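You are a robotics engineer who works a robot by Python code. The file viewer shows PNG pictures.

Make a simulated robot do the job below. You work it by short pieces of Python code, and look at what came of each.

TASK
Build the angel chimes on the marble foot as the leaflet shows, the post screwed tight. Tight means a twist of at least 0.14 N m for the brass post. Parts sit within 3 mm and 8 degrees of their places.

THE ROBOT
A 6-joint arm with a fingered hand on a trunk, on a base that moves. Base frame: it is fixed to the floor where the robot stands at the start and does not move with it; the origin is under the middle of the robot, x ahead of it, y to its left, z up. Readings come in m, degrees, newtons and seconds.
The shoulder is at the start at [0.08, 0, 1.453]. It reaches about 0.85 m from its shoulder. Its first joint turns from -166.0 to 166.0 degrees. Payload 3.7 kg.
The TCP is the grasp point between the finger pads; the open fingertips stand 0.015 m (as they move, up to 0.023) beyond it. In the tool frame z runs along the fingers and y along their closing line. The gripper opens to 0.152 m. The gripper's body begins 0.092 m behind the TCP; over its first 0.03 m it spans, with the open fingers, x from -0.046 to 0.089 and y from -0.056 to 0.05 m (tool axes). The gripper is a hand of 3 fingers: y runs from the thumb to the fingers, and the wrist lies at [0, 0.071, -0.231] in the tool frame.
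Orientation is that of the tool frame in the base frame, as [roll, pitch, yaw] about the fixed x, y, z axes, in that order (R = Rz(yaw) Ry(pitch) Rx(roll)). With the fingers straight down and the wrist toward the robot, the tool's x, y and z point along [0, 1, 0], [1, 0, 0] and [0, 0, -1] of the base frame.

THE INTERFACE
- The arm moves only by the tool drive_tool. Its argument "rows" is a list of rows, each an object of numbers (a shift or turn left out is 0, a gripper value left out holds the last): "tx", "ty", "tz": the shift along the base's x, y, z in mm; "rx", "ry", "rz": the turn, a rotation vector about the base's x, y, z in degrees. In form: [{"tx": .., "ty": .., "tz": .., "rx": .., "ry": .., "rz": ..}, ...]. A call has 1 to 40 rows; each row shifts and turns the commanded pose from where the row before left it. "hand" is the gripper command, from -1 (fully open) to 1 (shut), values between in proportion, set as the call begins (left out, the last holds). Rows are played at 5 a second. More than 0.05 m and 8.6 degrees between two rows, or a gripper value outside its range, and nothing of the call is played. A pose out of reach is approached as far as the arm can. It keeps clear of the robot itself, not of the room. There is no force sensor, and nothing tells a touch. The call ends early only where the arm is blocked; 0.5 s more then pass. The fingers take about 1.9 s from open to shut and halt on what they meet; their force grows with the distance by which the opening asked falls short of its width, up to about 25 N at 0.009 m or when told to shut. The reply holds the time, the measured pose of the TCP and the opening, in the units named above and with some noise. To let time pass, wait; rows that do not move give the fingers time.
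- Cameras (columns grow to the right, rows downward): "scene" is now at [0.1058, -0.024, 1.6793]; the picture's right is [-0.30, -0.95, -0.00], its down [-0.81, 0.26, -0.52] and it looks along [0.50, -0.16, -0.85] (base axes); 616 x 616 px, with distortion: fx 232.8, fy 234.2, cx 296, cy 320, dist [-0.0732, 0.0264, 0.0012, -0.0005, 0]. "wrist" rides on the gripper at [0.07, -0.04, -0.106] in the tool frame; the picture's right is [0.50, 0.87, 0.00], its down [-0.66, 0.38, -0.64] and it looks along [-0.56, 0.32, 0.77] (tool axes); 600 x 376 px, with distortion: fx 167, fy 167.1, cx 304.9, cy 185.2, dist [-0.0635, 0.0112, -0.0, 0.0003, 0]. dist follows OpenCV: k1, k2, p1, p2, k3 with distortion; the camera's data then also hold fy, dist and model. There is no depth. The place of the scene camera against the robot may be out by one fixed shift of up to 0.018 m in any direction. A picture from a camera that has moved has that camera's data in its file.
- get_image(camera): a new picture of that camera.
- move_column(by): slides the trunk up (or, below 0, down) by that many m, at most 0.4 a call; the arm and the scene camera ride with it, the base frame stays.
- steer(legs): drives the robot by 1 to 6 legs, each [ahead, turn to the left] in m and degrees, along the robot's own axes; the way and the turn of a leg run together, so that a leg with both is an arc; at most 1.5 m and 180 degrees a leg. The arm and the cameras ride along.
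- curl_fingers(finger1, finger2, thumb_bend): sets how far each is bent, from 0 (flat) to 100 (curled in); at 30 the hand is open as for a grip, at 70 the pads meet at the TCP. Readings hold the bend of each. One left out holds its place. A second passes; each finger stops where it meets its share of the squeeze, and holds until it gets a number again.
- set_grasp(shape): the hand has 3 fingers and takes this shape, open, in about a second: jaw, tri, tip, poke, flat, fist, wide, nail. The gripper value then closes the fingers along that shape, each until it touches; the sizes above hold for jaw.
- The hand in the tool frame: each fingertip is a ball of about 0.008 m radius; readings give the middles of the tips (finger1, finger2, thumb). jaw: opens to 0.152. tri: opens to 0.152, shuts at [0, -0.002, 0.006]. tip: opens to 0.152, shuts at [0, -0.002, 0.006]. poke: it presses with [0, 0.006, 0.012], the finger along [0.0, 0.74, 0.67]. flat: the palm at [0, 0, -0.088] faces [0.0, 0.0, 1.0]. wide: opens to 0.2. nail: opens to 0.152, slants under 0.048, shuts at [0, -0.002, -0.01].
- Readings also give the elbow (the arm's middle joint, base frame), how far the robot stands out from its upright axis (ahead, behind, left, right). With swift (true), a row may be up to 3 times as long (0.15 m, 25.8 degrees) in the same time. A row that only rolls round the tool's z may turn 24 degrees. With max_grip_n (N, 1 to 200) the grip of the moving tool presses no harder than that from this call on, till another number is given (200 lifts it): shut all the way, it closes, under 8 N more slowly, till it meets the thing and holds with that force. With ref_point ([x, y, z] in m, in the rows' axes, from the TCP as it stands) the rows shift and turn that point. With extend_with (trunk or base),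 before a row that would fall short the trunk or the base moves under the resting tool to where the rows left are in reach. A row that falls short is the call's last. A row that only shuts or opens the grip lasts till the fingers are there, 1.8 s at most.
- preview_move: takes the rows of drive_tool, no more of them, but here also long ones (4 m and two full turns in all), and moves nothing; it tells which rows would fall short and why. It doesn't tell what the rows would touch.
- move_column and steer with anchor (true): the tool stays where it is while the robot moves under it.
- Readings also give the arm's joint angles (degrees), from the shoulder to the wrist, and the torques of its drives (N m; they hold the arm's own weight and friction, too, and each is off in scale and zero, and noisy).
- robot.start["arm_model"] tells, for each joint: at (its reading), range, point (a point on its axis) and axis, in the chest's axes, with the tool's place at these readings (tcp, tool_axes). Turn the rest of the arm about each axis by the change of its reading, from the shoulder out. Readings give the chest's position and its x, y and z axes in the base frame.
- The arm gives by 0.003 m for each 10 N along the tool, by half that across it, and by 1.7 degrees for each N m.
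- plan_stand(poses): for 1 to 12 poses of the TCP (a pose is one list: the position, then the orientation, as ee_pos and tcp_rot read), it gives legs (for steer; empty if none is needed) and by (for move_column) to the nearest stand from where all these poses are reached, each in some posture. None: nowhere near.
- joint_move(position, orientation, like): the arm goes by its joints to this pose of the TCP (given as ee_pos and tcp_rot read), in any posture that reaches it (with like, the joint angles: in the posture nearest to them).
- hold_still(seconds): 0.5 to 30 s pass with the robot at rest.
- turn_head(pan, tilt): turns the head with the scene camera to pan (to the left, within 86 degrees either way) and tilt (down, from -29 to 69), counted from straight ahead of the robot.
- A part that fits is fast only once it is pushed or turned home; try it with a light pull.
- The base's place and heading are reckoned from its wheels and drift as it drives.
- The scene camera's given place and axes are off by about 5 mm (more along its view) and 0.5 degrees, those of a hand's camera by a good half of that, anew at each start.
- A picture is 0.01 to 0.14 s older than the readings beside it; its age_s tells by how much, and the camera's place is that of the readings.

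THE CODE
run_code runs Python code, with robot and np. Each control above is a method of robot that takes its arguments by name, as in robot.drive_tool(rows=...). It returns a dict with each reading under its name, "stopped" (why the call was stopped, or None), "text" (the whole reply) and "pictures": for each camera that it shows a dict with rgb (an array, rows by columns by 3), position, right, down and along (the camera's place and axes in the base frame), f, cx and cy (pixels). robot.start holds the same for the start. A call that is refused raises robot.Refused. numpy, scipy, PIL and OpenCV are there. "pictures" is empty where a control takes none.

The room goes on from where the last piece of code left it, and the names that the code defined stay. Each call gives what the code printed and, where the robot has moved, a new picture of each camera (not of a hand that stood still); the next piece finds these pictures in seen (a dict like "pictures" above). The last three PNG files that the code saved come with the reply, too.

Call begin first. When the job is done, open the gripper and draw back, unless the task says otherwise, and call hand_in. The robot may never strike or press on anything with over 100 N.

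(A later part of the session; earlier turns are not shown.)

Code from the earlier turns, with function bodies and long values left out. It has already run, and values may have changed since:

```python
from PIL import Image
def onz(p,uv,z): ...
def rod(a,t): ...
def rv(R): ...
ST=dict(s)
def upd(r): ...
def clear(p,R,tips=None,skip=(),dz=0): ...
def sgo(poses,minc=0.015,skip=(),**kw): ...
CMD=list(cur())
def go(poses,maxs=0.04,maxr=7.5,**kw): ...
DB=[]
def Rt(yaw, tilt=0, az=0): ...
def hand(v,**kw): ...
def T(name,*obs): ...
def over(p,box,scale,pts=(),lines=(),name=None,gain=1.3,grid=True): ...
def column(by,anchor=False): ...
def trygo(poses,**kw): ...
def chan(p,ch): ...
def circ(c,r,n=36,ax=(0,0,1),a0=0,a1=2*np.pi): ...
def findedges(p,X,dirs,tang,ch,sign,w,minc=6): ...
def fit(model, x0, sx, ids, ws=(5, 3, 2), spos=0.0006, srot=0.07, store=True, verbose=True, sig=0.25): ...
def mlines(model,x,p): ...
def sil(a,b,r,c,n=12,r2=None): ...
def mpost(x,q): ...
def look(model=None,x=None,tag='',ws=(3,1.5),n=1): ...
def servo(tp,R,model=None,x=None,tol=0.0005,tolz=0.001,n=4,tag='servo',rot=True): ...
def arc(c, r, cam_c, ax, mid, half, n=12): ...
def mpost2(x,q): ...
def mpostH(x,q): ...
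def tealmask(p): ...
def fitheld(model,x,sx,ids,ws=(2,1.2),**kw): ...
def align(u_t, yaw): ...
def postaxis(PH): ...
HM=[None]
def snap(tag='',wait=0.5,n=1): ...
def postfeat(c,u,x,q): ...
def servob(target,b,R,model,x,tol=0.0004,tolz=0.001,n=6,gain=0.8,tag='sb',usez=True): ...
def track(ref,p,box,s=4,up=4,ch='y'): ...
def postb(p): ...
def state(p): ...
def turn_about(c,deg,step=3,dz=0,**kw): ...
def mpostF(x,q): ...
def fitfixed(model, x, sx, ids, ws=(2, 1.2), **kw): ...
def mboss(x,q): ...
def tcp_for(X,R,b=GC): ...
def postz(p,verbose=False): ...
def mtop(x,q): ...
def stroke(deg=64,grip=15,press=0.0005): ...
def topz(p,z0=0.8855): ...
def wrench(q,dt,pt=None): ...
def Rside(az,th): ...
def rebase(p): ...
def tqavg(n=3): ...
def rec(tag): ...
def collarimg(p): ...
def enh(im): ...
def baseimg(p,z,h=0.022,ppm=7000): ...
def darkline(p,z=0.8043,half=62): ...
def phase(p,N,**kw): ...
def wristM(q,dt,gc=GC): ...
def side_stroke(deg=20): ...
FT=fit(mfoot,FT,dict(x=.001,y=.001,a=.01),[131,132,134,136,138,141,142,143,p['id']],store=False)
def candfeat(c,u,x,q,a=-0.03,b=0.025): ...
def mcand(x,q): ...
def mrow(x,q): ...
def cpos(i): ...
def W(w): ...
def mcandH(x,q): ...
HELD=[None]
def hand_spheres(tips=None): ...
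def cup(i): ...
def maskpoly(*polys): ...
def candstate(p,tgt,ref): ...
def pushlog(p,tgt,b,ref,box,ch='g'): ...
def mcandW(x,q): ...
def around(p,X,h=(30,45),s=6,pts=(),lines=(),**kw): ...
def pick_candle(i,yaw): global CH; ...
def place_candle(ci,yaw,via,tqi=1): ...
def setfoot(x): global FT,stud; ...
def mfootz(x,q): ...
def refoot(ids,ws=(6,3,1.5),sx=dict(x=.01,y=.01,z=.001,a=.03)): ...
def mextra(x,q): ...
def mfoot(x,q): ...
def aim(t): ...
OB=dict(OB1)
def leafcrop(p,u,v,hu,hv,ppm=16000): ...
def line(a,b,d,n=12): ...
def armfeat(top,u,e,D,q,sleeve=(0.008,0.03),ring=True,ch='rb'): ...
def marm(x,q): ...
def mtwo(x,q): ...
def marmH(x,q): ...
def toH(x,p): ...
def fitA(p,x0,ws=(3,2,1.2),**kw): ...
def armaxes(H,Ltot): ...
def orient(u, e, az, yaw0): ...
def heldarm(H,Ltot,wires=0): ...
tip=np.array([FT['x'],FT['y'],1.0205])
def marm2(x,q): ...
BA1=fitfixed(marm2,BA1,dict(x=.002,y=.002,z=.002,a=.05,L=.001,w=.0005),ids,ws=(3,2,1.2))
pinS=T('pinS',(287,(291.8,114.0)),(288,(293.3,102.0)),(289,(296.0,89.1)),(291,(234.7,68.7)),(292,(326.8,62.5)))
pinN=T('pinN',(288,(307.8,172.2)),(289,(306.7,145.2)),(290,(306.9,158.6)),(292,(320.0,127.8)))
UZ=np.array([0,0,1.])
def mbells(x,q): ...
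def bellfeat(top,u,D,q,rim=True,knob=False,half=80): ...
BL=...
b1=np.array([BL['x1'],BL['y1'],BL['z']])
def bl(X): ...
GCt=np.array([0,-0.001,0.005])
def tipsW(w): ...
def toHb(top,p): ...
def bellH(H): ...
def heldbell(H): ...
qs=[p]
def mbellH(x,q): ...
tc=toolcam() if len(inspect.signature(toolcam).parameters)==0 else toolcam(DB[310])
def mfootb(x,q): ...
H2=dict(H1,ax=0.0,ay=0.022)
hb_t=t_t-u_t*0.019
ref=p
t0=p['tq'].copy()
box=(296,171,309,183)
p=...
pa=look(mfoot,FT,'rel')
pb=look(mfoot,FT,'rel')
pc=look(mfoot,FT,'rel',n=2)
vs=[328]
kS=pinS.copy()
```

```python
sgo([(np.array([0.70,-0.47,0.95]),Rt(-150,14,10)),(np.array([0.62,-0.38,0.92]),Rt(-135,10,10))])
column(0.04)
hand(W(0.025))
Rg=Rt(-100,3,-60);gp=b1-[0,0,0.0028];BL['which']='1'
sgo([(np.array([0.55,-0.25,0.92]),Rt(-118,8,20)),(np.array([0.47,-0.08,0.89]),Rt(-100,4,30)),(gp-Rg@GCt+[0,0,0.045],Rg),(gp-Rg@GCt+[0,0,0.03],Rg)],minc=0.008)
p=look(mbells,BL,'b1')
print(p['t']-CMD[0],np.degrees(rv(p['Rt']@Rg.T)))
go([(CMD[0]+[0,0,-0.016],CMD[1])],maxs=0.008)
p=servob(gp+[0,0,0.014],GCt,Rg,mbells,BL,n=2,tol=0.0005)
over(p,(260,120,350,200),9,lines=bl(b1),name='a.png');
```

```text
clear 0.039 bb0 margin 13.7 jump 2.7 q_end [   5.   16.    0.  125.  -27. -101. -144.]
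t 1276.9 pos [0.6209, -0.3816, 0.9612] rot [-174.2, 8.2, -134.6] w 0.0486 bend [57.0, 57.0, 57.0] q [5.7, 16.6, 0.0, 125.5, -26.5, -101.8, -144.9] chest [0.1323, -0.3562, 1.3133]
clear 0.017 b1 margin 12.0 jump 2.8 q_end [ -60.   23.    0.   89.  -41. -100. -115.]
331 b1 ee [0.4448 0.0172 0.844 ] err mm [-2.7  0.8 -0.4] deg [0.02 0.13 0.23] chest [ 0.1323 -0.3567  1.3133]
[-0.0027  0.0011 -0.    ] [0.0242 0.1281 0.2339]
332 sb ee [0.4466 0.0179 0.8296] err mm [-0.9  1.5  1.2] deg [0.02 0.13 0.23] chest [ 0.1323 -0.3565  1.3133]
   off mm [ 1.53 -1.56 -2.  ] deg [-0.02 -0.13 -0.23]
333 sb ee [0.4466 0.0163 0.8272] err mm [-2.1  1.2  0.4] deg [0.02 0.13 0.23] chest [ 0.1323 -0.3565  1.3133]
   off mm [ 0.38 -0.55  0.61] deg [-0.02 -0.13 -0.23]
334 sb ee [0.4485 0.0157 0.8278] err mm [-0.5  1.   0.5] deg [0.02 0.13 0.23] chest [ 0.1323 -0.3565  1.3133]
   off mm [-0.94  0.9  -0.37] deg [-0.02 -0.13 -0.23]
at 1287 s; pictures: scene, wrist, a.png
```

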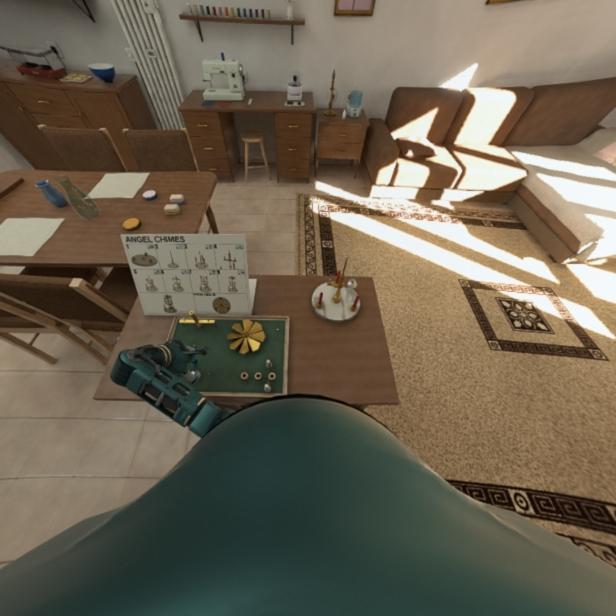

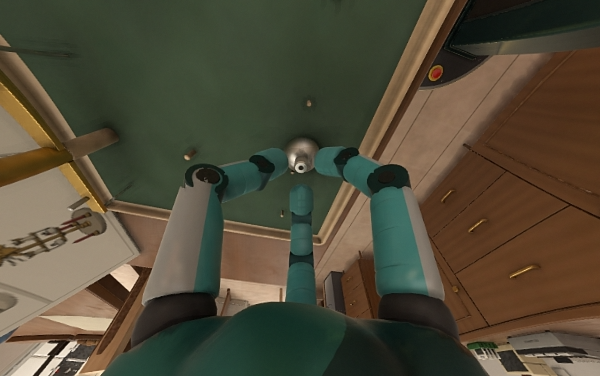

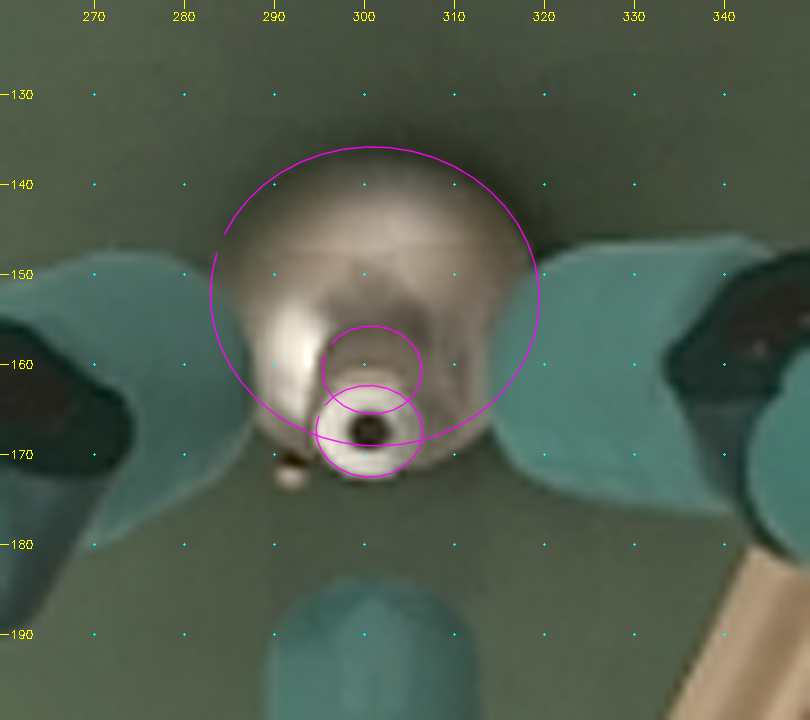

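```python
GCb=np.array([0.0002,0.0006,0.005]);gp=b1-[0,0,0.0028]
go([(CMD[0]+[0,0,-0.011]+0.5*np.r_[(gp-p['t']-p['Rt']@GCb)[:2],0],CMD[1])],maxs=0.006)
p=servob(gp,GCb,Rg,mbells,BL,n=3,tol=0.0005,tolz=0.0006,gain=0.6)
H0=toHb(b1,p);print(bellH(H0))
hand(W(0.0145));pa=look(None,None,'b1')
hand(W(0.0075));pb=look(None,None,'b1');print(ST['gripper_width'],ST['fingertips'],pb['tq'])
go([(CMD[0]+[0,0,0.01],CMD[1])],maxs=0.004)
go([(CMD[0]+[0,0,0.03],CMD[1])],maxs=0.008);pd=look(None,None,'b1',n=3)
Image.fromarray(np.hstack([over(q,(278,132,326,190),7,grid=False,lines=mlines(mbellH,H0,q)) for q in (p,pa,pb,pd)])).save('a.png')
over(pd,(288,166,314,188),20,gain=1.6,name='b.png');
```

```text
335 sb ee [0.4478 0.0172 0.8179] err mm [-1.5  2.1  1.6] deg [0.02 0.13 0.23] chest [ 0.1323 -0.3565  1.3133]
   off mm [ 0.58 -0.6  -3.08] deg [-0.02 -0.13 -0.23]
336 sb ee [0.45   0.0152 0.8151] err mm [0.3 0.5 0.6] deg [0.02 0.13 0.23] chest [ 0.1323 -0.3565  1.3133]
   off mm [-0.37  0.48 -0.99] deg [-0.02 -0.13 -0.23]
337 sb ee [0.4478 0.0158 0.8146] err mm [-1.7  0.8  0.7] deg [0.02 0.13 0.23] chest [ 0.1323 -0.3565  1.3133]
   off mm [ 0.72  0.73 -0.24] deg [-0.02 -0.13 -0.23]
338 sb ee [0.4493 0.0155 0.8137] err mm [-0.6  0.  -0. ] deg [0.02 0.13 0.23] chest [ 0.1323 -0.3565  1.3133]
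   off mm [-0.47  0.53  0.44] deg [-0.02 -0.13 -0.23]
(array([-0.0001,  0.001 ,  0.0017]), array([ 0.0401, -0.0314, -0.9987]))
339 b1 ee [0.4492 0.0155 0.8137] err mm [-0.7  0.  -0. ] deg [0.02 0.13 0.23] chest [ 0.1322 -0.3565  1.3133]
340 b1 ee [0.4493 0.0155 0.8136] err mm [-0.6  0.  -0.1] deg [0.02 0.13 0.23] chest [ 0.1323 -0.3565  1.3133]
0.0157 [[0.008, 0.0049, 0.0029], [-0.0074, 0.0047, 0.0023], [-0.0007, -0.0134, 0.0037]] [ 0.09 16.77  0.41  5.48 -0.7   0.21  0.  ]
341 b1 ee [0.4487 0.014  0.854 ] err mm [-1.2 -1.5  0.3] deg [0.02 0.13 0.23] chest [ 0.1323 -0.3565  1.3133]
at 1297 s; pictures: scene, wrist, a.png, b.png
```

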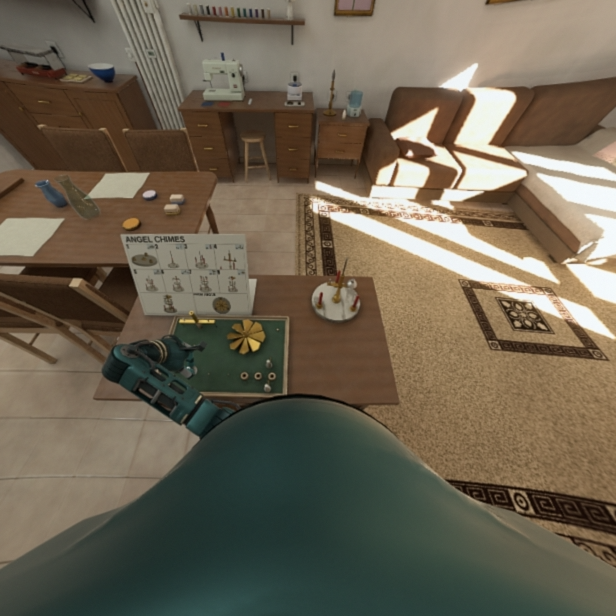

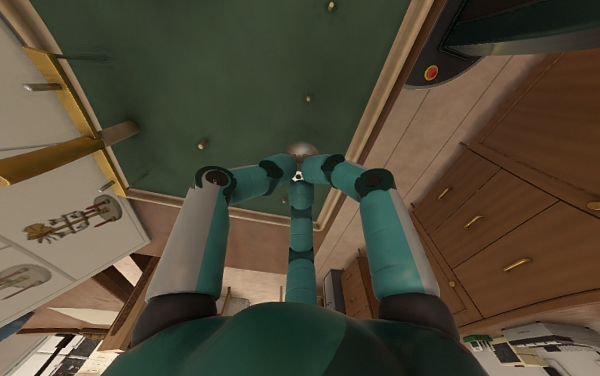

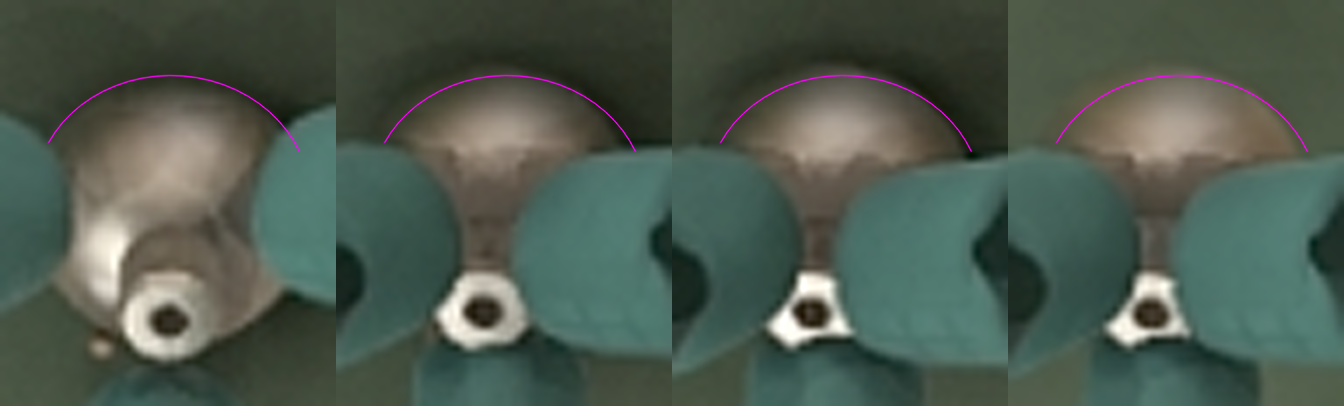

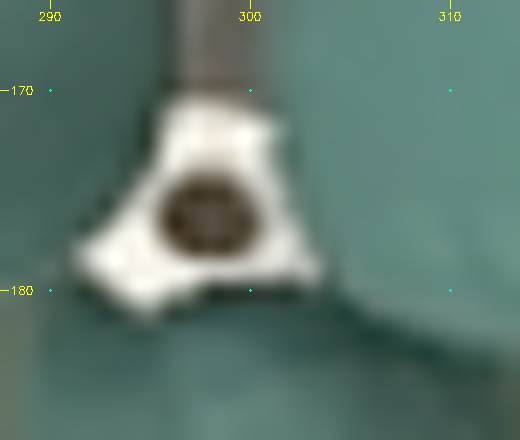

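```python
go([(CMD[0]+[0,0,-0.03],CMD[1])],maxs=0.008)
go([(CMD[0]+[0,0,-0.0095],CMD[1])],maxs=0.003)
pa=look(None,None,'b1')
hand(W(0.018));hand(W(0.027))
go([(CMD[0]+[0,0,0.014],CMD[1])],maxs=0.005)
Rg=Rt(-100,1,-60)
go([(CMD[0],Rg)])
pb=look(None,None,'b1',n=2)
Image.fromarray(np.hstack([over(q,(272,128,332,190),8,grid=False,lines=bl(b1)) for q in (pa,pb)])).save('a.png')
```

```text
342 b1 ee [0.4485 0.0147 0.8138] err mm [-1.4 -0.8 -0.4] deg [0.02 0.13 0.23] chest [ 0.1323 -0.3565  1.3133]
343 b1 ee [0.4493 0.0157 0.8279] err mm [-0.6  0.2 -0.3] deg [-0.12  0.07  0.2 ] chest [ 0.1323 -0.3566  1.3133]
at 1303 s; pictures: scene, wrist, a.png
```

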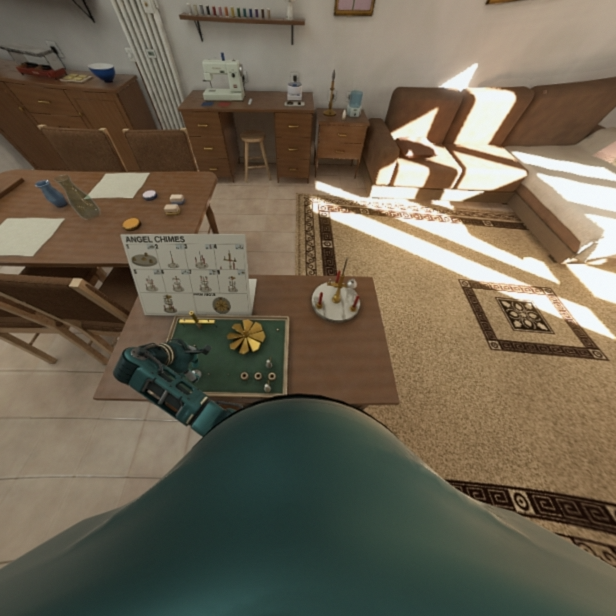

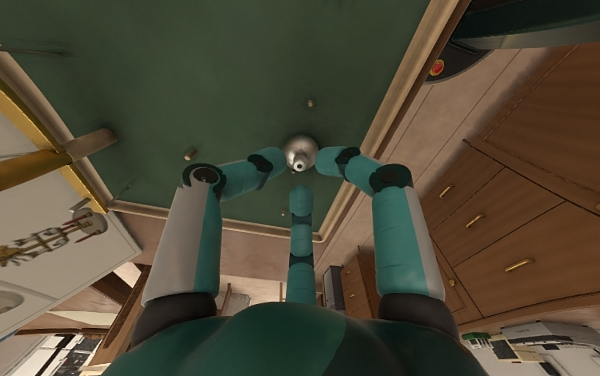

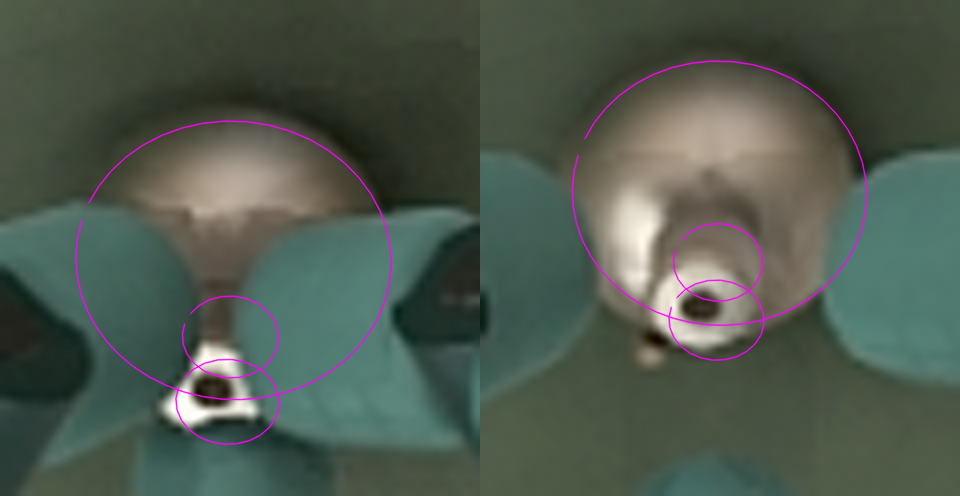

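```python
vs=[pb['id']];c0=CMD[0].copy()
for off,yaw in (([0.0,0.03,0.012],-100),([0.01,0.012,0.008],-70),([0.0,0.0,0.004],-115),([0,0,0.002],-100)):
    sgo([(c0+np.array(off),Rt(yaw,1,-60))],minc=0.002);vs.append(look(None,None,'b1')['id'])
BL=fit(mbells,dict(BL,x1=BL['x1']+0.0015,y1=BL['y1']-0.002),dict(x1=.003,y1=.003,z=.001),vs,ws=(3,2,1.2),verbose=2)
b1=np.array([BL['x1'],BL['y1'],BL['z']]);OB['b1']=(b1[0],b1[1],0.018,0.812)
Image.fromarray(np.hstack([around(DB[i],b1-[0,0,0.008],h=(24,24),s=5,lines=bl(b1)) for i in vs])).save('a.png')
```

```text
clear 0.005 b1 margin 18.1 jump 1.7 q_end [ -61.   27.    0.   82.  -40.  -97. -111.]
344 b1 ee [0.4482 0.0447 0.84  ] err mm [-1.7 -0.8 -0.2] deg [-0.12  0.07  0.2 ] chest [ 0.1323 -0.3564  1.3133]
clear 0.010 b1 margin 19.5 jump 3.1 q_end [ -56.   19.    0.   94.  -27.  -82. -140.]
345 b1 ee [0.4592 0.0263 0.8364] err mm [-0.7 -1.2  0.2] deg [-0.32 -0.04  0.1 ] chest [ 0.1323 -0.3565  1.3133]
clear 0.005 b1 margin 10.0 jump 2.9 q_end [ -59.   25.    0.   84.  -42. -105. -101.]
346 b1 ee [0.4501 0.016  0.8328] err mm [0.2 0.5 0.6] deg [ 0.13 -0.37  0.11] chest [ 0.1323 -0.3565  1.3133]
clear 0.003 b1 margin 11.7 jump 2.5 q_end [ -59.   22.    0.   89.  -39.  -97. -113.]
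347 b1 ee [0.4483 0.015  0.8299] err mm [-1.6 -0.5 -0.3] deg [-0.14 -0.03  0.01] chest [ 0.1322 -0.3566  1.3133]
edges 80 med px 0.110 x1=0.4510(0.32) y1=0.0147(0.42) z=0.8125(0.68)
[[ 0.26 -0.04  0.02  0.   -0.    0.  ]
 [ 0.18  0.28 -0.04  0.   -0.    0.  ]
 [ 0.    0.05  0.01  0.   -0.   -0.  ]
 [-0.37 -0.49 -0.33 -0.    0.   -0.  ]
 [-0.1   0.18  0.27  0.    0.    0.  ]]
at 1311 s; pictures: scene, wrist, a.png
```

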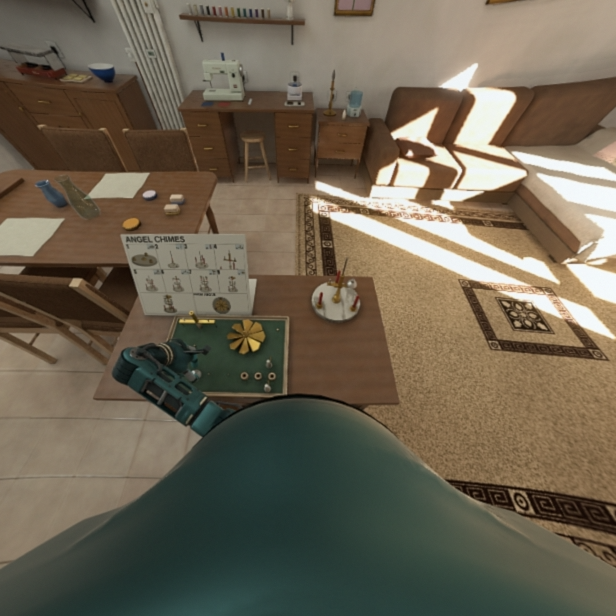

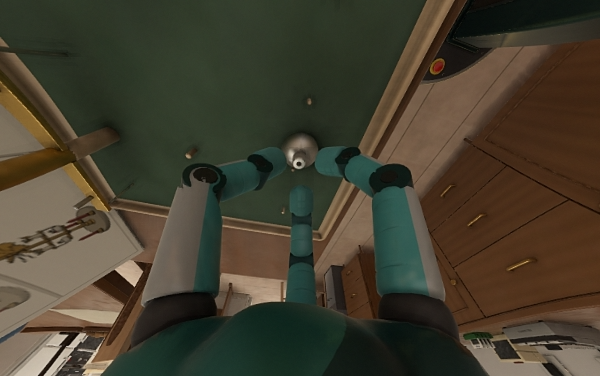

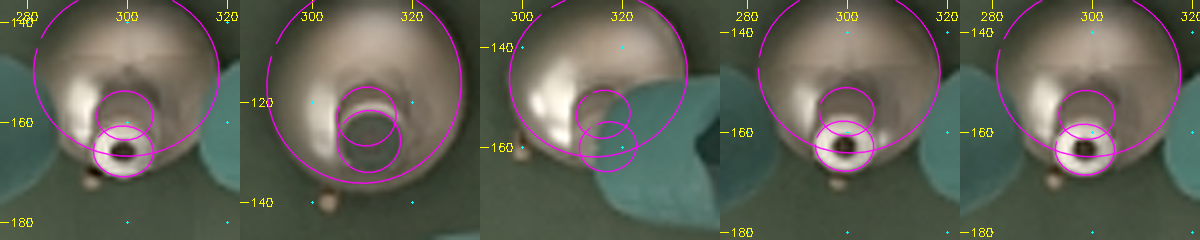

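```python
Rg=Rt(-100,1,-60);KT=np.array([0.0,0.0003,0.0031]);p=DB[vs[-1]]
e=b1+[0,0,0.002]-(p['t']+p['Rt']@KT)
go([(CMD[0]+np.r_[e[:2],0],CMD[1]),(CMD[0]+e,CMD[1])],maxs=0.005)
p=servob(b1,KT,Rg,mbells,BL,n=4,tol=0.0005,tolz=0.0005,gain=0.6)
H0=toHb(b1,p);print(bellH(H0))
hand(W(0.0155));pa=look(None,None,'b1');print(ST['gripper_width'],ST['fingertips'])
Image.fromarray(np.hstack([over(q,(278,132,326,190),9,grid=True,lines=mlines(mbellH,H0,q)) for q in (p,pa)])).save('a.png')
```

```text
348 sb ee [0.4507 0.0118 0.8166] err mm [-2.  -2.4 -0.6] deg [-0.06 -0.15 -0.19] chest [ 0.1323 -0.3565  1.3133]
   off mm [ 1.54  1.59 -1.47] deg [0.06 0.15 0.19]
349 sb ee [0.4505 0.0149 0.8149] err mm [-3.2 -0.3 -1.4] deg [-0.06 -0.15 -0.19] chest [ 0.1323 -0.3565  1.3133]
   off mm [ 0.79 -0.92 -0.41] deg [0.06 0.15 0.19]
350 sb ee [0.4527 0.0142 0.8155] err mm [-1.4 -0.4 -0.5] deg [-0.06 -0.15 -0.19] chest [ 0.1322 -0.3565  1.3133]
   off mm [-0.36  0.04 -0.53] deg [0.06 0.15 0.19]
351 sb ee [0.4527 0.0143 0.8155] err mm [-1.2 -0.3 -0.2] deg [-0.06 -0.15 -0.19] chest [ 0.1323 -0.3565  1.3133]
   off mm [-0.44 -0.07 -0.6 ] deg [0.06 0.15 0.19]
352 sb ee [0.4515 0.0141 0.8154] err mm [-2.2 -0.5  0. ] deg [-0.06 -0.15 -0.19] chest [ 0.1323 -0.3565  1.3133]
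   off mm [-0.54  0.26 -0.15] deg [0.06 0.15 0.19]
(array([-0.0002,  0.0009,  0.0032]), array([ 0.014 , -0.014 , -0.9998]))
353 b1 ee [0.4516 0.0141 0.8156] err mm [-2.1 -0.5  0.2] deg [-0.06 -0.15 -0.19] chest [ 0.1323 -0.3566  1.3133]
0.0145 [[0.0116, 0.0071, 0.0058], [-0.0125, 0.0066, 0.0049], [0.0001, -0.0142, 0.0058]]
at 1318 s; pictures: scene, wrist, a.png
```

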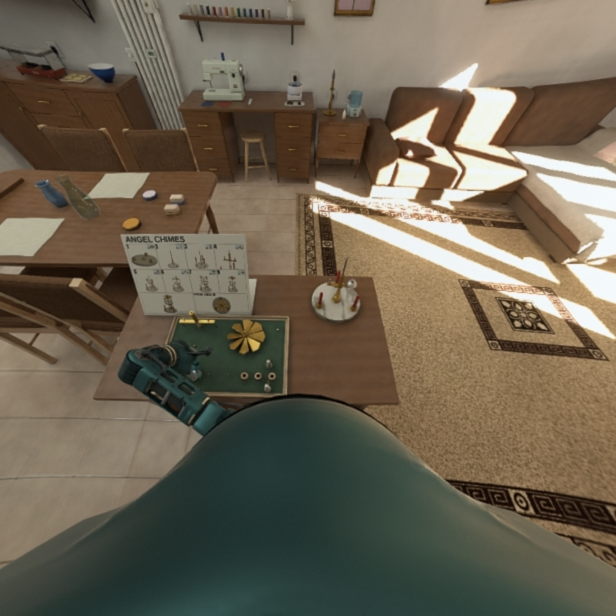

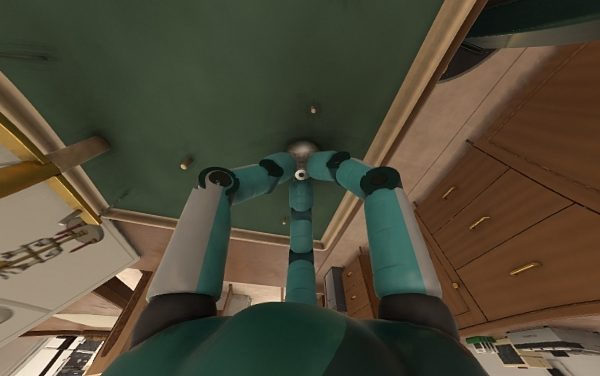

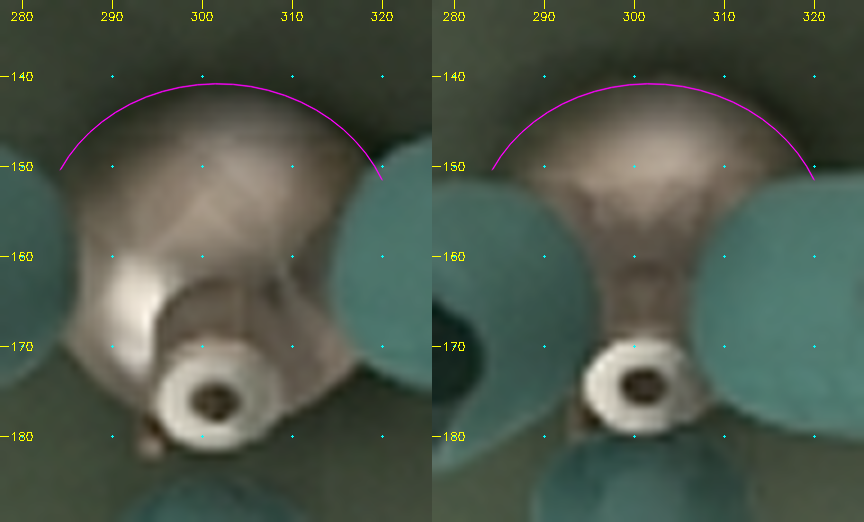

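```python
hand(W(0.008));pb=look(None,None,'b1');print(ST['gripper_width'],ST['fingertips'],pb['tq'])
go([(CMD[0]+[0,0,0.006],CMD[1])],maxs=0.003);pc=look(None,None,'b1')
print(ST['gripper_width'],ST['fingertips'])
Image.fromarray(np.hstack([over(q,(278,132,326,190),9,grid=True,lines=mlines(mbellH,H0,q)) for q in (pa,pb,pc)])).save('a.png')
```

```text
354 b1 ee [0.4516 0.0141 0.8154] err mm [-2.1 -0.5  0. ] deg [-0.06 -0.15 -0.19] chest [ 0.1323 -0.3565  1.3133]
0.0127 [[0.0115, 0.0058, 0.0038], [-0.0096, 0.0052, 0.0048], [-0.0002, -0.0115, 0.0049]] [ 0.24 16.6   0.32  5.56 -0.68  0.22 -0.01]
355 b1 ee [0.4525 0.014  0.822 ] err mm [-1.2 -0.6  0.6] deg [-0.06 -0.15 -0.19] chest [ 0.1323 -0.3565  1.3133]
0.0127 [[0.0115, 0.0058, 0.0038], [-0.0096, 0.0052, 0.0048], [-0.0002, -0.0115, 0.0049]]
at 1320 s; pictures: scene, wrist, a.png
```

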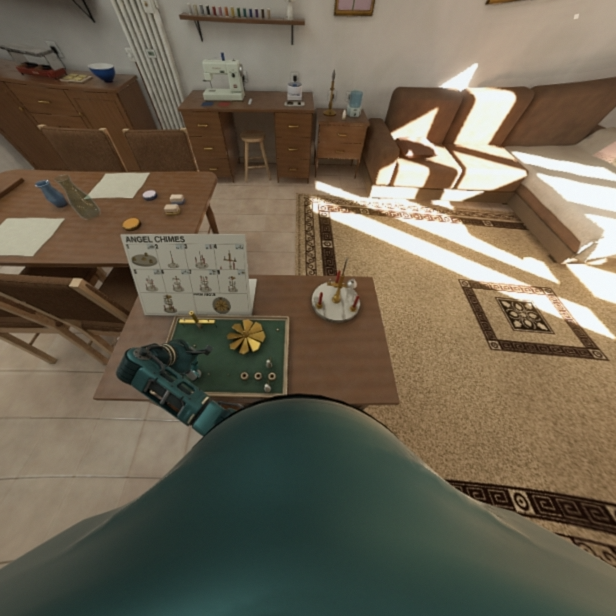

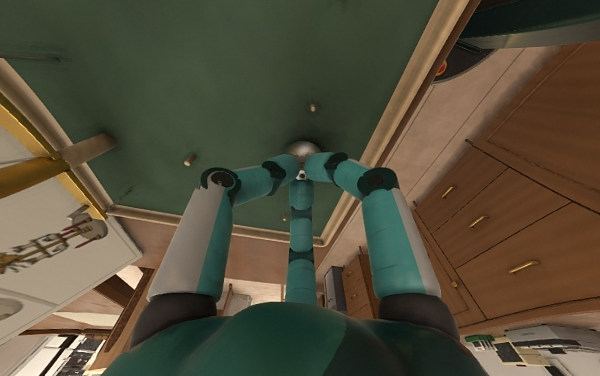

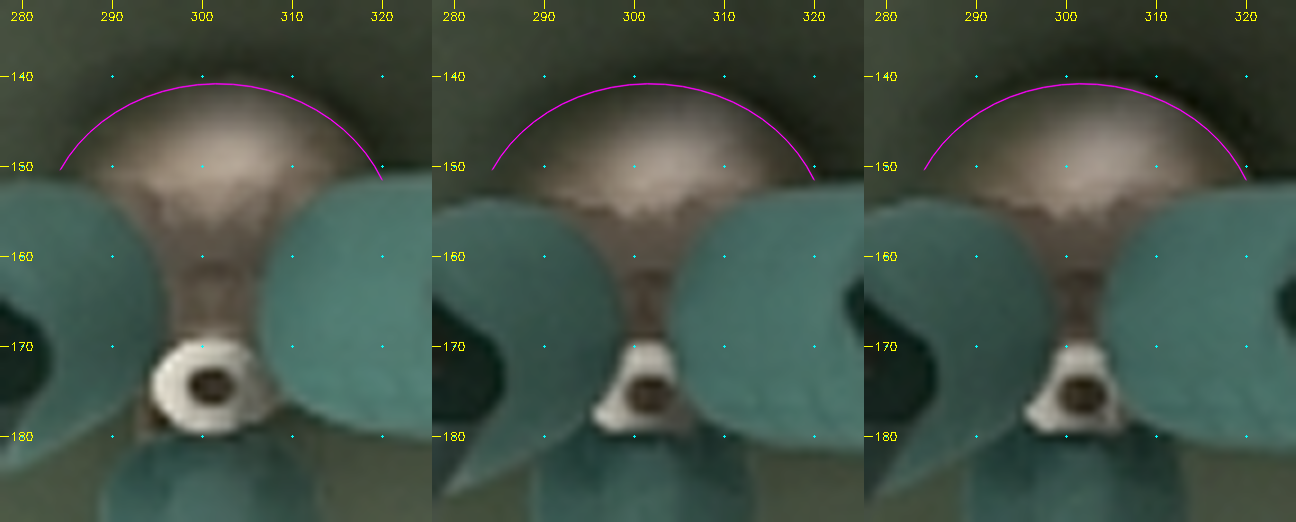

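```python
box=(297,171,307,180)
for k in range(3):
    go([(CMD[0]+[0,-0.012,0.0],CMD[1]),(CMD[0]+[0,0,0.0],CMD[1])],maxs=0.012)
    upd(robot.hold_still(seconds=2.5))
    q=look(None,None,'b1');print(track(pc,q,box,s=4),track(pc,q,(290,140,314,152),s=4),ST['gripper_width'])
Image.fromarray(np.hstack([over(q_,(278,132,326,190),9,grid=True,lines=mlines(mbellH,H0,q_)) for q_ in (pc,q)])).save('a.png')
```

```text
356 b1 ee [0.4514 0.0144 0.8221] err mm [-2.3 -0.2  0.7] deg [-0.06 -0.15 -0.19] chest [ 0.1317 -0.356   1.3137]
(array([ 0.0175, -0.373 ], dtype=float32), 0.9351261258125305) (array([-0.6864, -0.3686], dtype=float32), 0.9963117837905884) 0.012
357 b1 ee [0.452  0.0138 0.8224] err mm [-1.7 -0.8  1. ] deg [-0.06 -0.15 -0.19] chest [ 0.1338 -0.3556  1.3122]
(array([ 0.0162, -0.2607], dtype=float32), 0.9449183344841003) (array([-0.1119, -0.5534], dtype=float32), 0.997998833656311) 0.012
358 b1 ee [0.451  0.0141 0.8218] err mm [-2.7 -0.5  0.4] deg [-0.06 -0.15 -0.19] chest [ 0.1331 -0.3554  1.3126]
(array([0.0418, 0.076 ], dtype=float32), 0.9785758852958679) (array([-0.2715, -0.3958], dtype=float32), 0.9978744387626648) 0.0122
at 1332 s; pictures: scene, wrist, a.png
```

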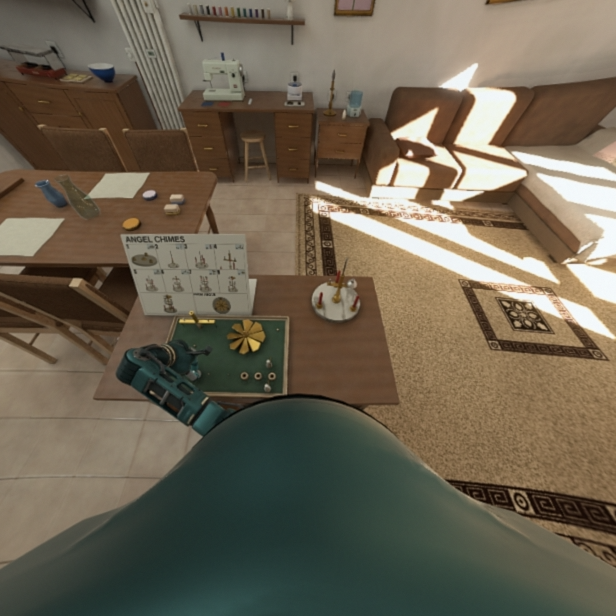

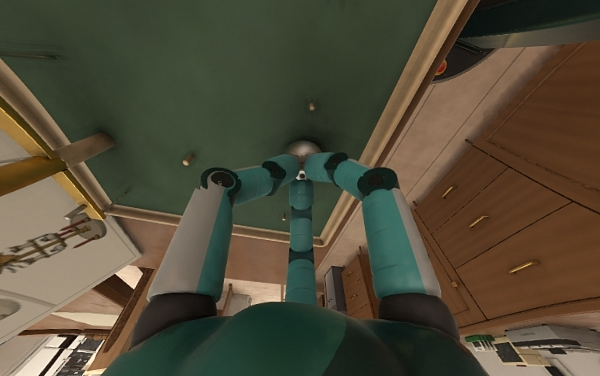

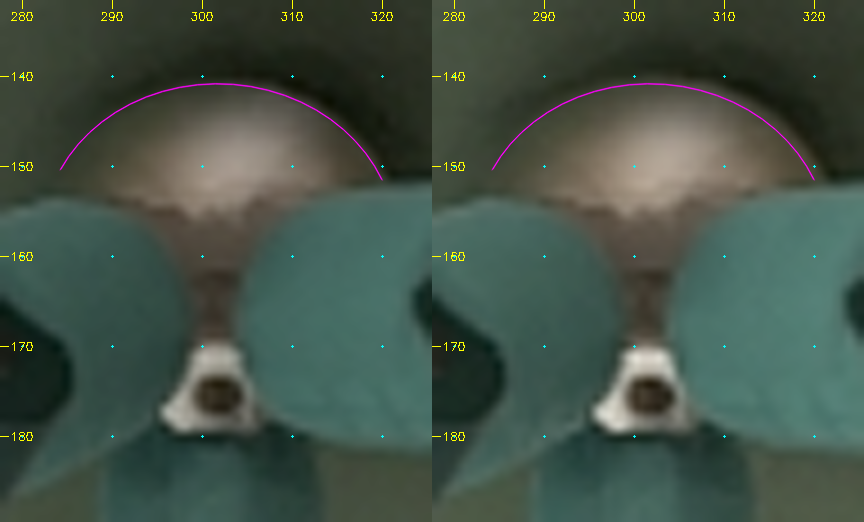

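```python
OB.pop('b1');HELD[0]=heldbell(H0);HM[0]=maskpoly([(275,132),(328,132),(328,190),(275,190)])
t_t,u_t=bellH(H0);Rp=Rt(-140,2,-90)
tp=pinN+[0,0,0.06]-Rp@t_t
path=[(CMD[0]+[0,0,0.045],CMD[1]),(np.array([0.48,-0.08,0.905]),Rt(-100,4,30)),(np.array([0.56,-0.22,0.92]),Rt(-118,6,10)),(np.array([0.68,-0.31,0.95]),Rt(-135,5,0)),(np.array([0.79,-0.35,0.98]),Rp)]
sgo(path,minc=0.01)
qs=[look(mfoot,FT,'b1',n=3)]
for tpp in (np.array([0.785,-0.375,0.975]),tp):
    if trygo([(tpp,Rp)],minc=0.008): qs.append(look(mfoot,FT,'b1',n=3))
Image.fromarray(np.hstack([over(q,(275,128,328,188),8,grid=True,gain=1.2,lines=mlines(mbellH,H0,q),pts=[pinN]) for q in qs])).save('a.png')
```

```text
clear 0.007 pg1 margin 10.3 jump 3.9 q_end [   1.   50.    0.   66.  -33.  -91. -132.]
Traceback (most recent call last):
  File "code148", line 5, in <module>
    sgo(path,minc=0.01)
    ~~~^^^^^^^^^^^^^^^^
  File "code11", line 21, in sgo
    if d<minc or m<0.5 or j>30: raise RuntimeError('path not safe')
                                ^^^^^^^^^^^^^^^^^^^^^^^^^^^^^^^^^^^
RuntimeError: path not safe
at 1332 s; pictures: none, as the robot has not moved
```

```python
sgo(path[:1],minc=0.005);sgo(path[1:],minc=0.012)
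qs=[look(mfoot,FT,'b1',n=3)]
for tpp in (np.array([0.785,-0.375,0.975]),tp):
    if trygo([(tpp,Rp)],minc=0.008): qs.append(look(mfoot,FT,'b1',n=3))
Image.fromarray(np.hstack([over(q,(275,128,328,188),8,grid=True,gain=1.2,lines=mlines(mbellH,H0,q),pts=[pinN]) for q in qs])).save('a.png')
```

```text
clear 0.007 pg1 margin 12.8 jump 1.8 q_end [ -58.   23.    0.   94.  -40. -102. -118.]
clear 0.034 fan margin 10.3 jump 3.9 q_end [   1.   50.    0.   66.  -33.  -91. -132.]
359 b1 ee [ 0.7897 -0.3509  0.9784] err mm [-0.3 -0.9 -1.6] deg [-0.21 -0.16  0.32] chest [ 0.1332 -0.3556  1.3126]
clear 0.017 post margin 23.9 jump 1.4 q_end [   4.   49.    0.   69.  -32.  -91. -135.]
360 b1 ee [ 0.7841 -0.3754  0.9745] err mm [-0.9 -0.4 -0.5] deg [-0.29 -0.23  0.23] chest [ 0.1332 -0.3556  1.3126]
clear 0.010 post margin 25.7 jump 3.6 q_end [   6.   55.    0.   56.  -31.  -84. -133.]
361 b1 ee [ 0.813  -0.4004  0.9772] err mm [-0.5 -1.4 -0.3] deg [-0.21 -0.16  0.12] chest [ 0.1332 -0.3556  1.3126]
at 1341 s; pictures: scene, wrist, a.png
```

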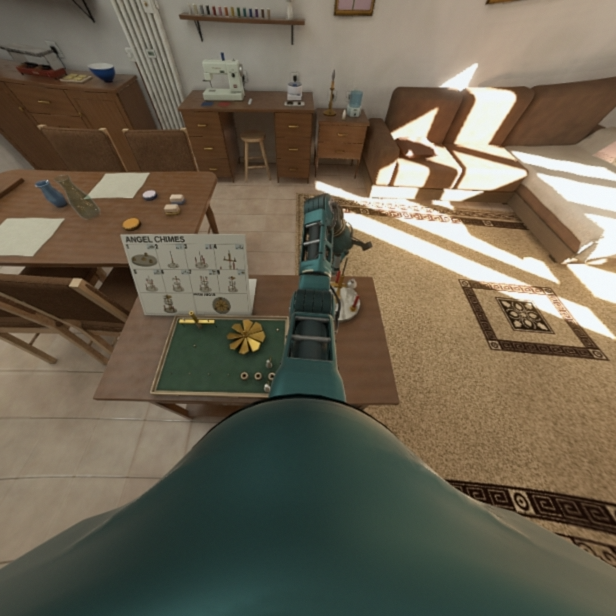

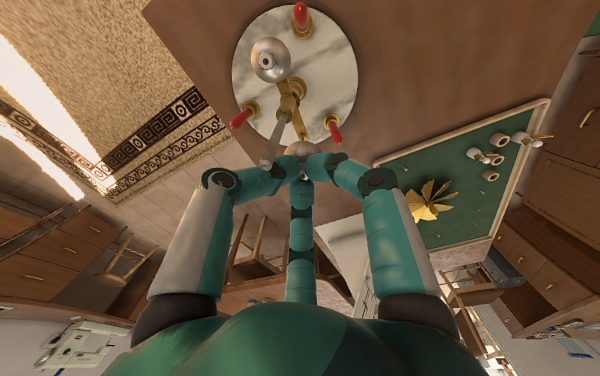

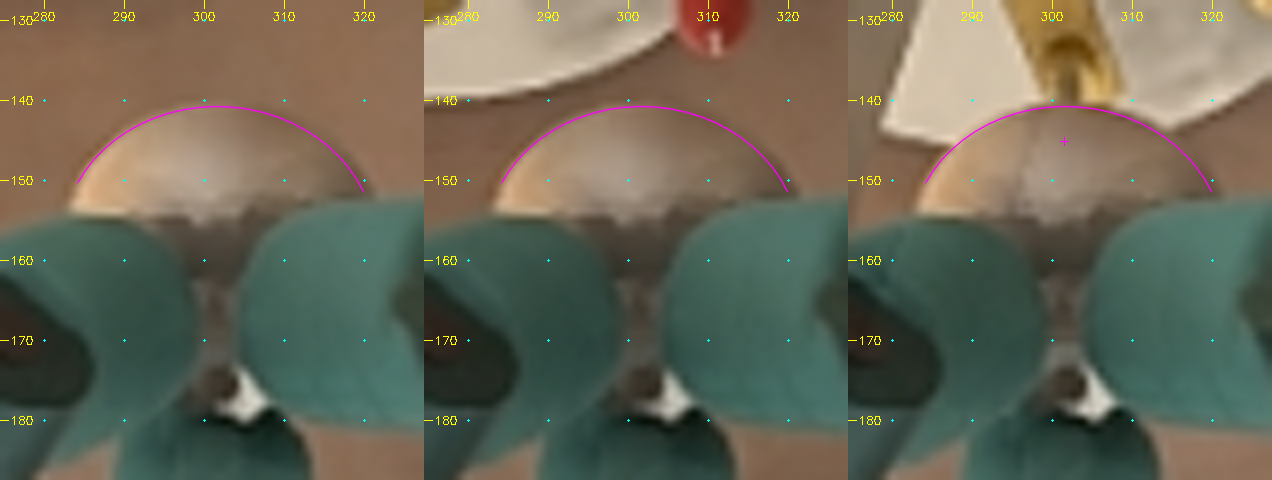

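```python
tk=onz(tc,(301.7,175.5),0.003);print(tk)
H1=dict(H0,x=tk[0],y=tk[1],z=tk[2],R=0.018)
def fitB(ids,H):
    ms=[DB[i].pop('mask',None) for i in ids]
    try: return fit(mbellH,H,dict(ax=.1,ay=.1),ids,ws=(2,1.2),store=False)
    finally:
        for i,m in zip(ids,ms): DB[i]['mask']=m
for i in (359,360,361): fitB([i],H1)
H2=fitB([359,360,361],H1);t_t,u_t=bellH(H2);print(t_t,u_t);HELD[0]=heldbell(H2)
hb_t=t_t-u_t*0.0266
Rn=rod(np.array([1.,0,0]),np.radians(-1.2))@align(u_t,-140);print(Rn@[0,0,1],Rn@u_t)
for ztop in (0.935,0.93,0.926,0.923):
    tpp=np.r_[pinN[:2],ztop-0.0266]-Rn@hb_t;print(ztop,clear(tpp,Rn,None,skip=('bb1','bb2','bb3'))[::1][:2])
p=qs[-1];dR=Rn@p['Rt'].T;Rp=Rn
tp=pinN+[0,0,0.008]-Rp@hb_t
sgo([(CMD[0]+tp-p['t'],dR@CMD[1])],minc=0.002,skip=('bb2','bb3'),maxs=0.008)
p=servob(pinN+[0,0,0.004],hb_t,Rp,mfoot,FT,n=4,tol=0.0003,tolz=0.0015)
over(p,(220,20,400,200),5,lines=mlines(mbellH,H2,p)+mlines(mfoot,FT,p)+mlines(marm2,BA1,p),pts=[kS,tip],name='a.png');
```

```text
[0.0007 0.0006 0.003 ]
edges 19 med px 0.076 ax=0.0133(3.95) ay=-0.0375(4.19)
edges 19 med px 0.095 ax=0.0129(4.09) ay=-0.0368(4.09)
edges 20 med px 0.062 ax=0.0177(4.66) ay=-0.0329(4.67)
edges 58 med px 0.088 ax=0.0140(2.41) ay=-0.0366(2.53)
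[0.0007 0.0006 0.003 ] [ 0.014  -0.0366 -0.9992]
[ 0.0128 -0.0579 -0.9982] [0.     0.0209 0.9998]
0.935 (np.float64(0.012649968319613682), 'post')
0.93 (np.float64(0.007998152536477834), 'post')
0.926 (np.float64(0.004408613143947816), 'post')
0.923 (np.float64(0.0018460020204644056), 'post')
clear 0.014 post margin 32.2 jump 1.4 q_end [   6.   53.    0.   53.  -33.  -80. -130.]
362 sb ee [ 0.8128 -0.3974  0.9523] err mm [-2.9 -0.3  0.6] deg [-0.05 -0.09  0.21] chest [ 0.1332 -0.3555  1.3126]
   off mm [ 0.56 -0.67 -4.26] deg [-0.16 -0.02 -0.08]
363 sb ee [ 0.814  -0.398   0.9482] err mm [-2.1 -0.4 -0.1] deg [-0.05 -0.09  0.21] chest [ 0.1332 -0.3556  1.3126]
   off mm [ 0.36  0.07 -0.56] deg [-0.13 -0.01 -0.11]
364 sb ee [ 0.8135 -0.3978  0.9469] err mm [-2.9 -0.2 -1. ] deg [-0.05 -0.09  0.21] chest [ 0.1332 -0.3556  1.3126]
   off mm [ 0.49 -0.23 -0.07] deg [-0.13  0.   -0.09]
365 sb ee [ 0.8135 -0.3978  0.9469] err mm [-3.3 -0.  -0.9] deg [-0.05 -0.09  0.21] chest [ 0.1332 -0.3556  1.3126]
   off mm [ 0.53 -0.24 -0.09] deg [-0.12  0.01 -0.12]
366 sb ee [ 0.8145 -0.3995  0.9492] err mm [-2.7 -1.5  1.5] deg [-0.05 -0.09  0.21] chest [ 0.1332 -0.3556  1.3126]
   off mm [-0.18  0.54 -0.61] deg [-0.17 -0.02 -0.07]
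at 1347 s; pictures: scene, wrist, a.png
```

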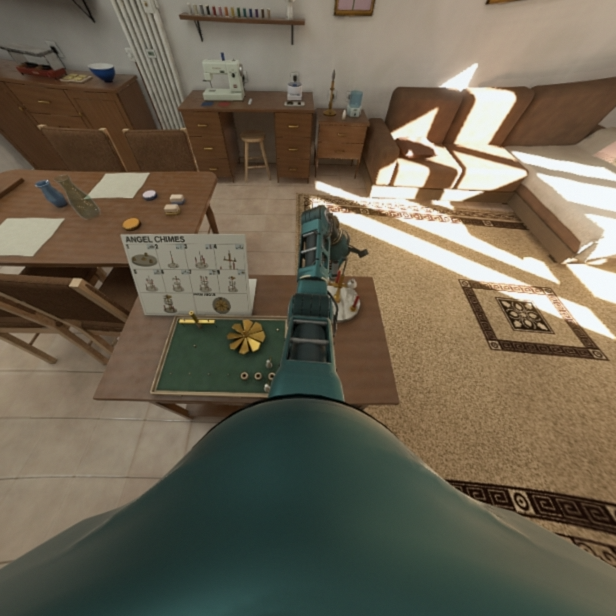

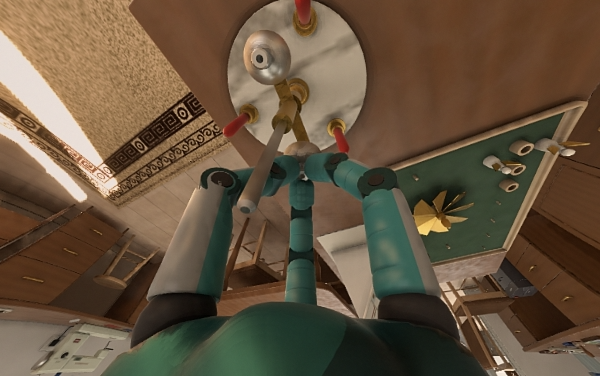

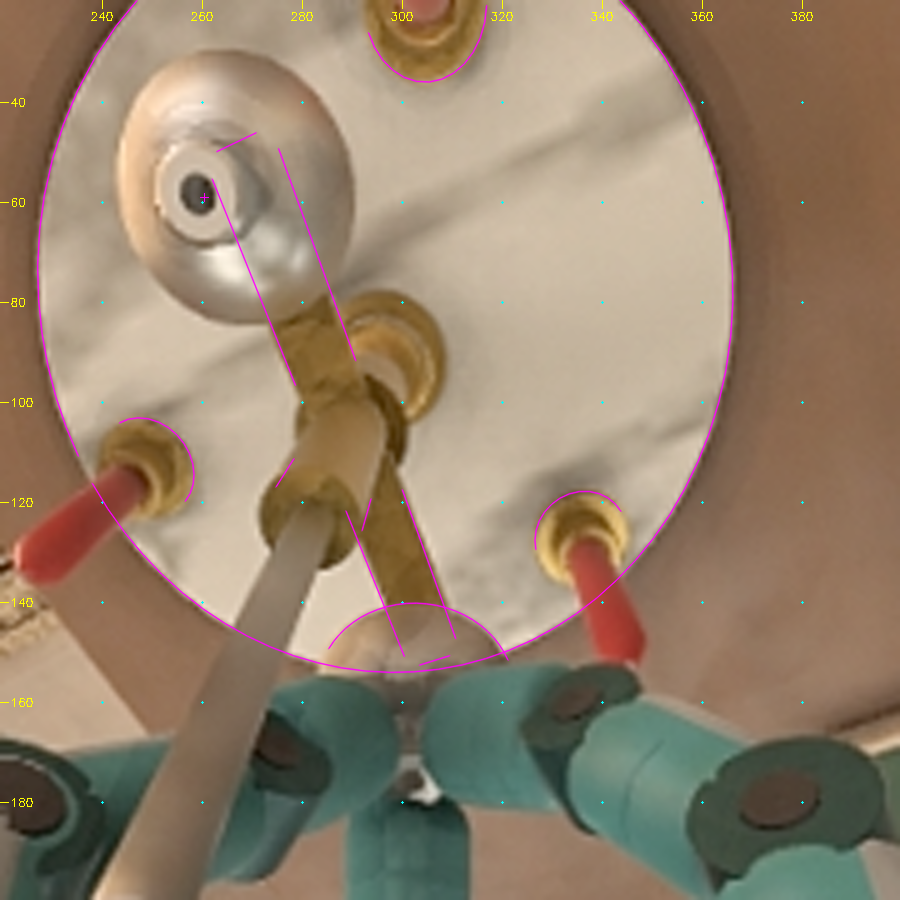

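```python
def mbar(x,q):
    F=armfeat(np.array([x['x'],x['y'],x['z']]),UZ,np.array([np.cos(x['a']),np.sin(x['a']),0]),x,q,sleeve=None,ring=False)
    e=np.array([np.cos(x['a']),np.sin(x['a']),0]);n=np.cross(UZ,e);b=np.array([x['x'],x['y'],x['z']-x['h']]);F=[]
    for s0,s1 in x['seg']:
        for sn in (1,-1): F.append(line(b+e*s0+n*sn*x['w'],b+e*s1+n*sn*x['w'],n*sn,8)+('rb',-1))
    F.append(circ(np.array([x['x'],x['y'],0.923])-e*0.0401,0.0023,12)+('y',1))
    return F
for ii,seg in (([361],[(0.015,0.04)]),([362,363],[(0.016,0.026)]),([364,365,366],[(0.016,0.024)])):
    x=fitfixed(mbar,dict(BA1,seg=seg),dict(a=.05,x=.0003,y=.0003),ii,ws=(2.5,1.5,1.2));print(np.degrees(x['a']))
Image.fromarray(np.hstack([over(DB[i],(250,45,320,150),7,lines=mlines(mbar,x,DB[i]),grid=False) for i in (361,366)])).save('a.png')
```

```text
edges 27 med px 0.064 a=1.5851(1.75) x=0.8130(0.06) y=-0.4389(0.08)
90.82089716975045
edges 50 med px 0.100 a=1.5877(1.29) x=0.8130(0.04) y=-0.4390(0.05)
90.97048979485392
edges 74 med px 0.070 a=1.5873(1.05) x=0.8130(0.04) y=-0.4390(0.04)
90.94742993369861
at 1347 s; pictures: a.png
```

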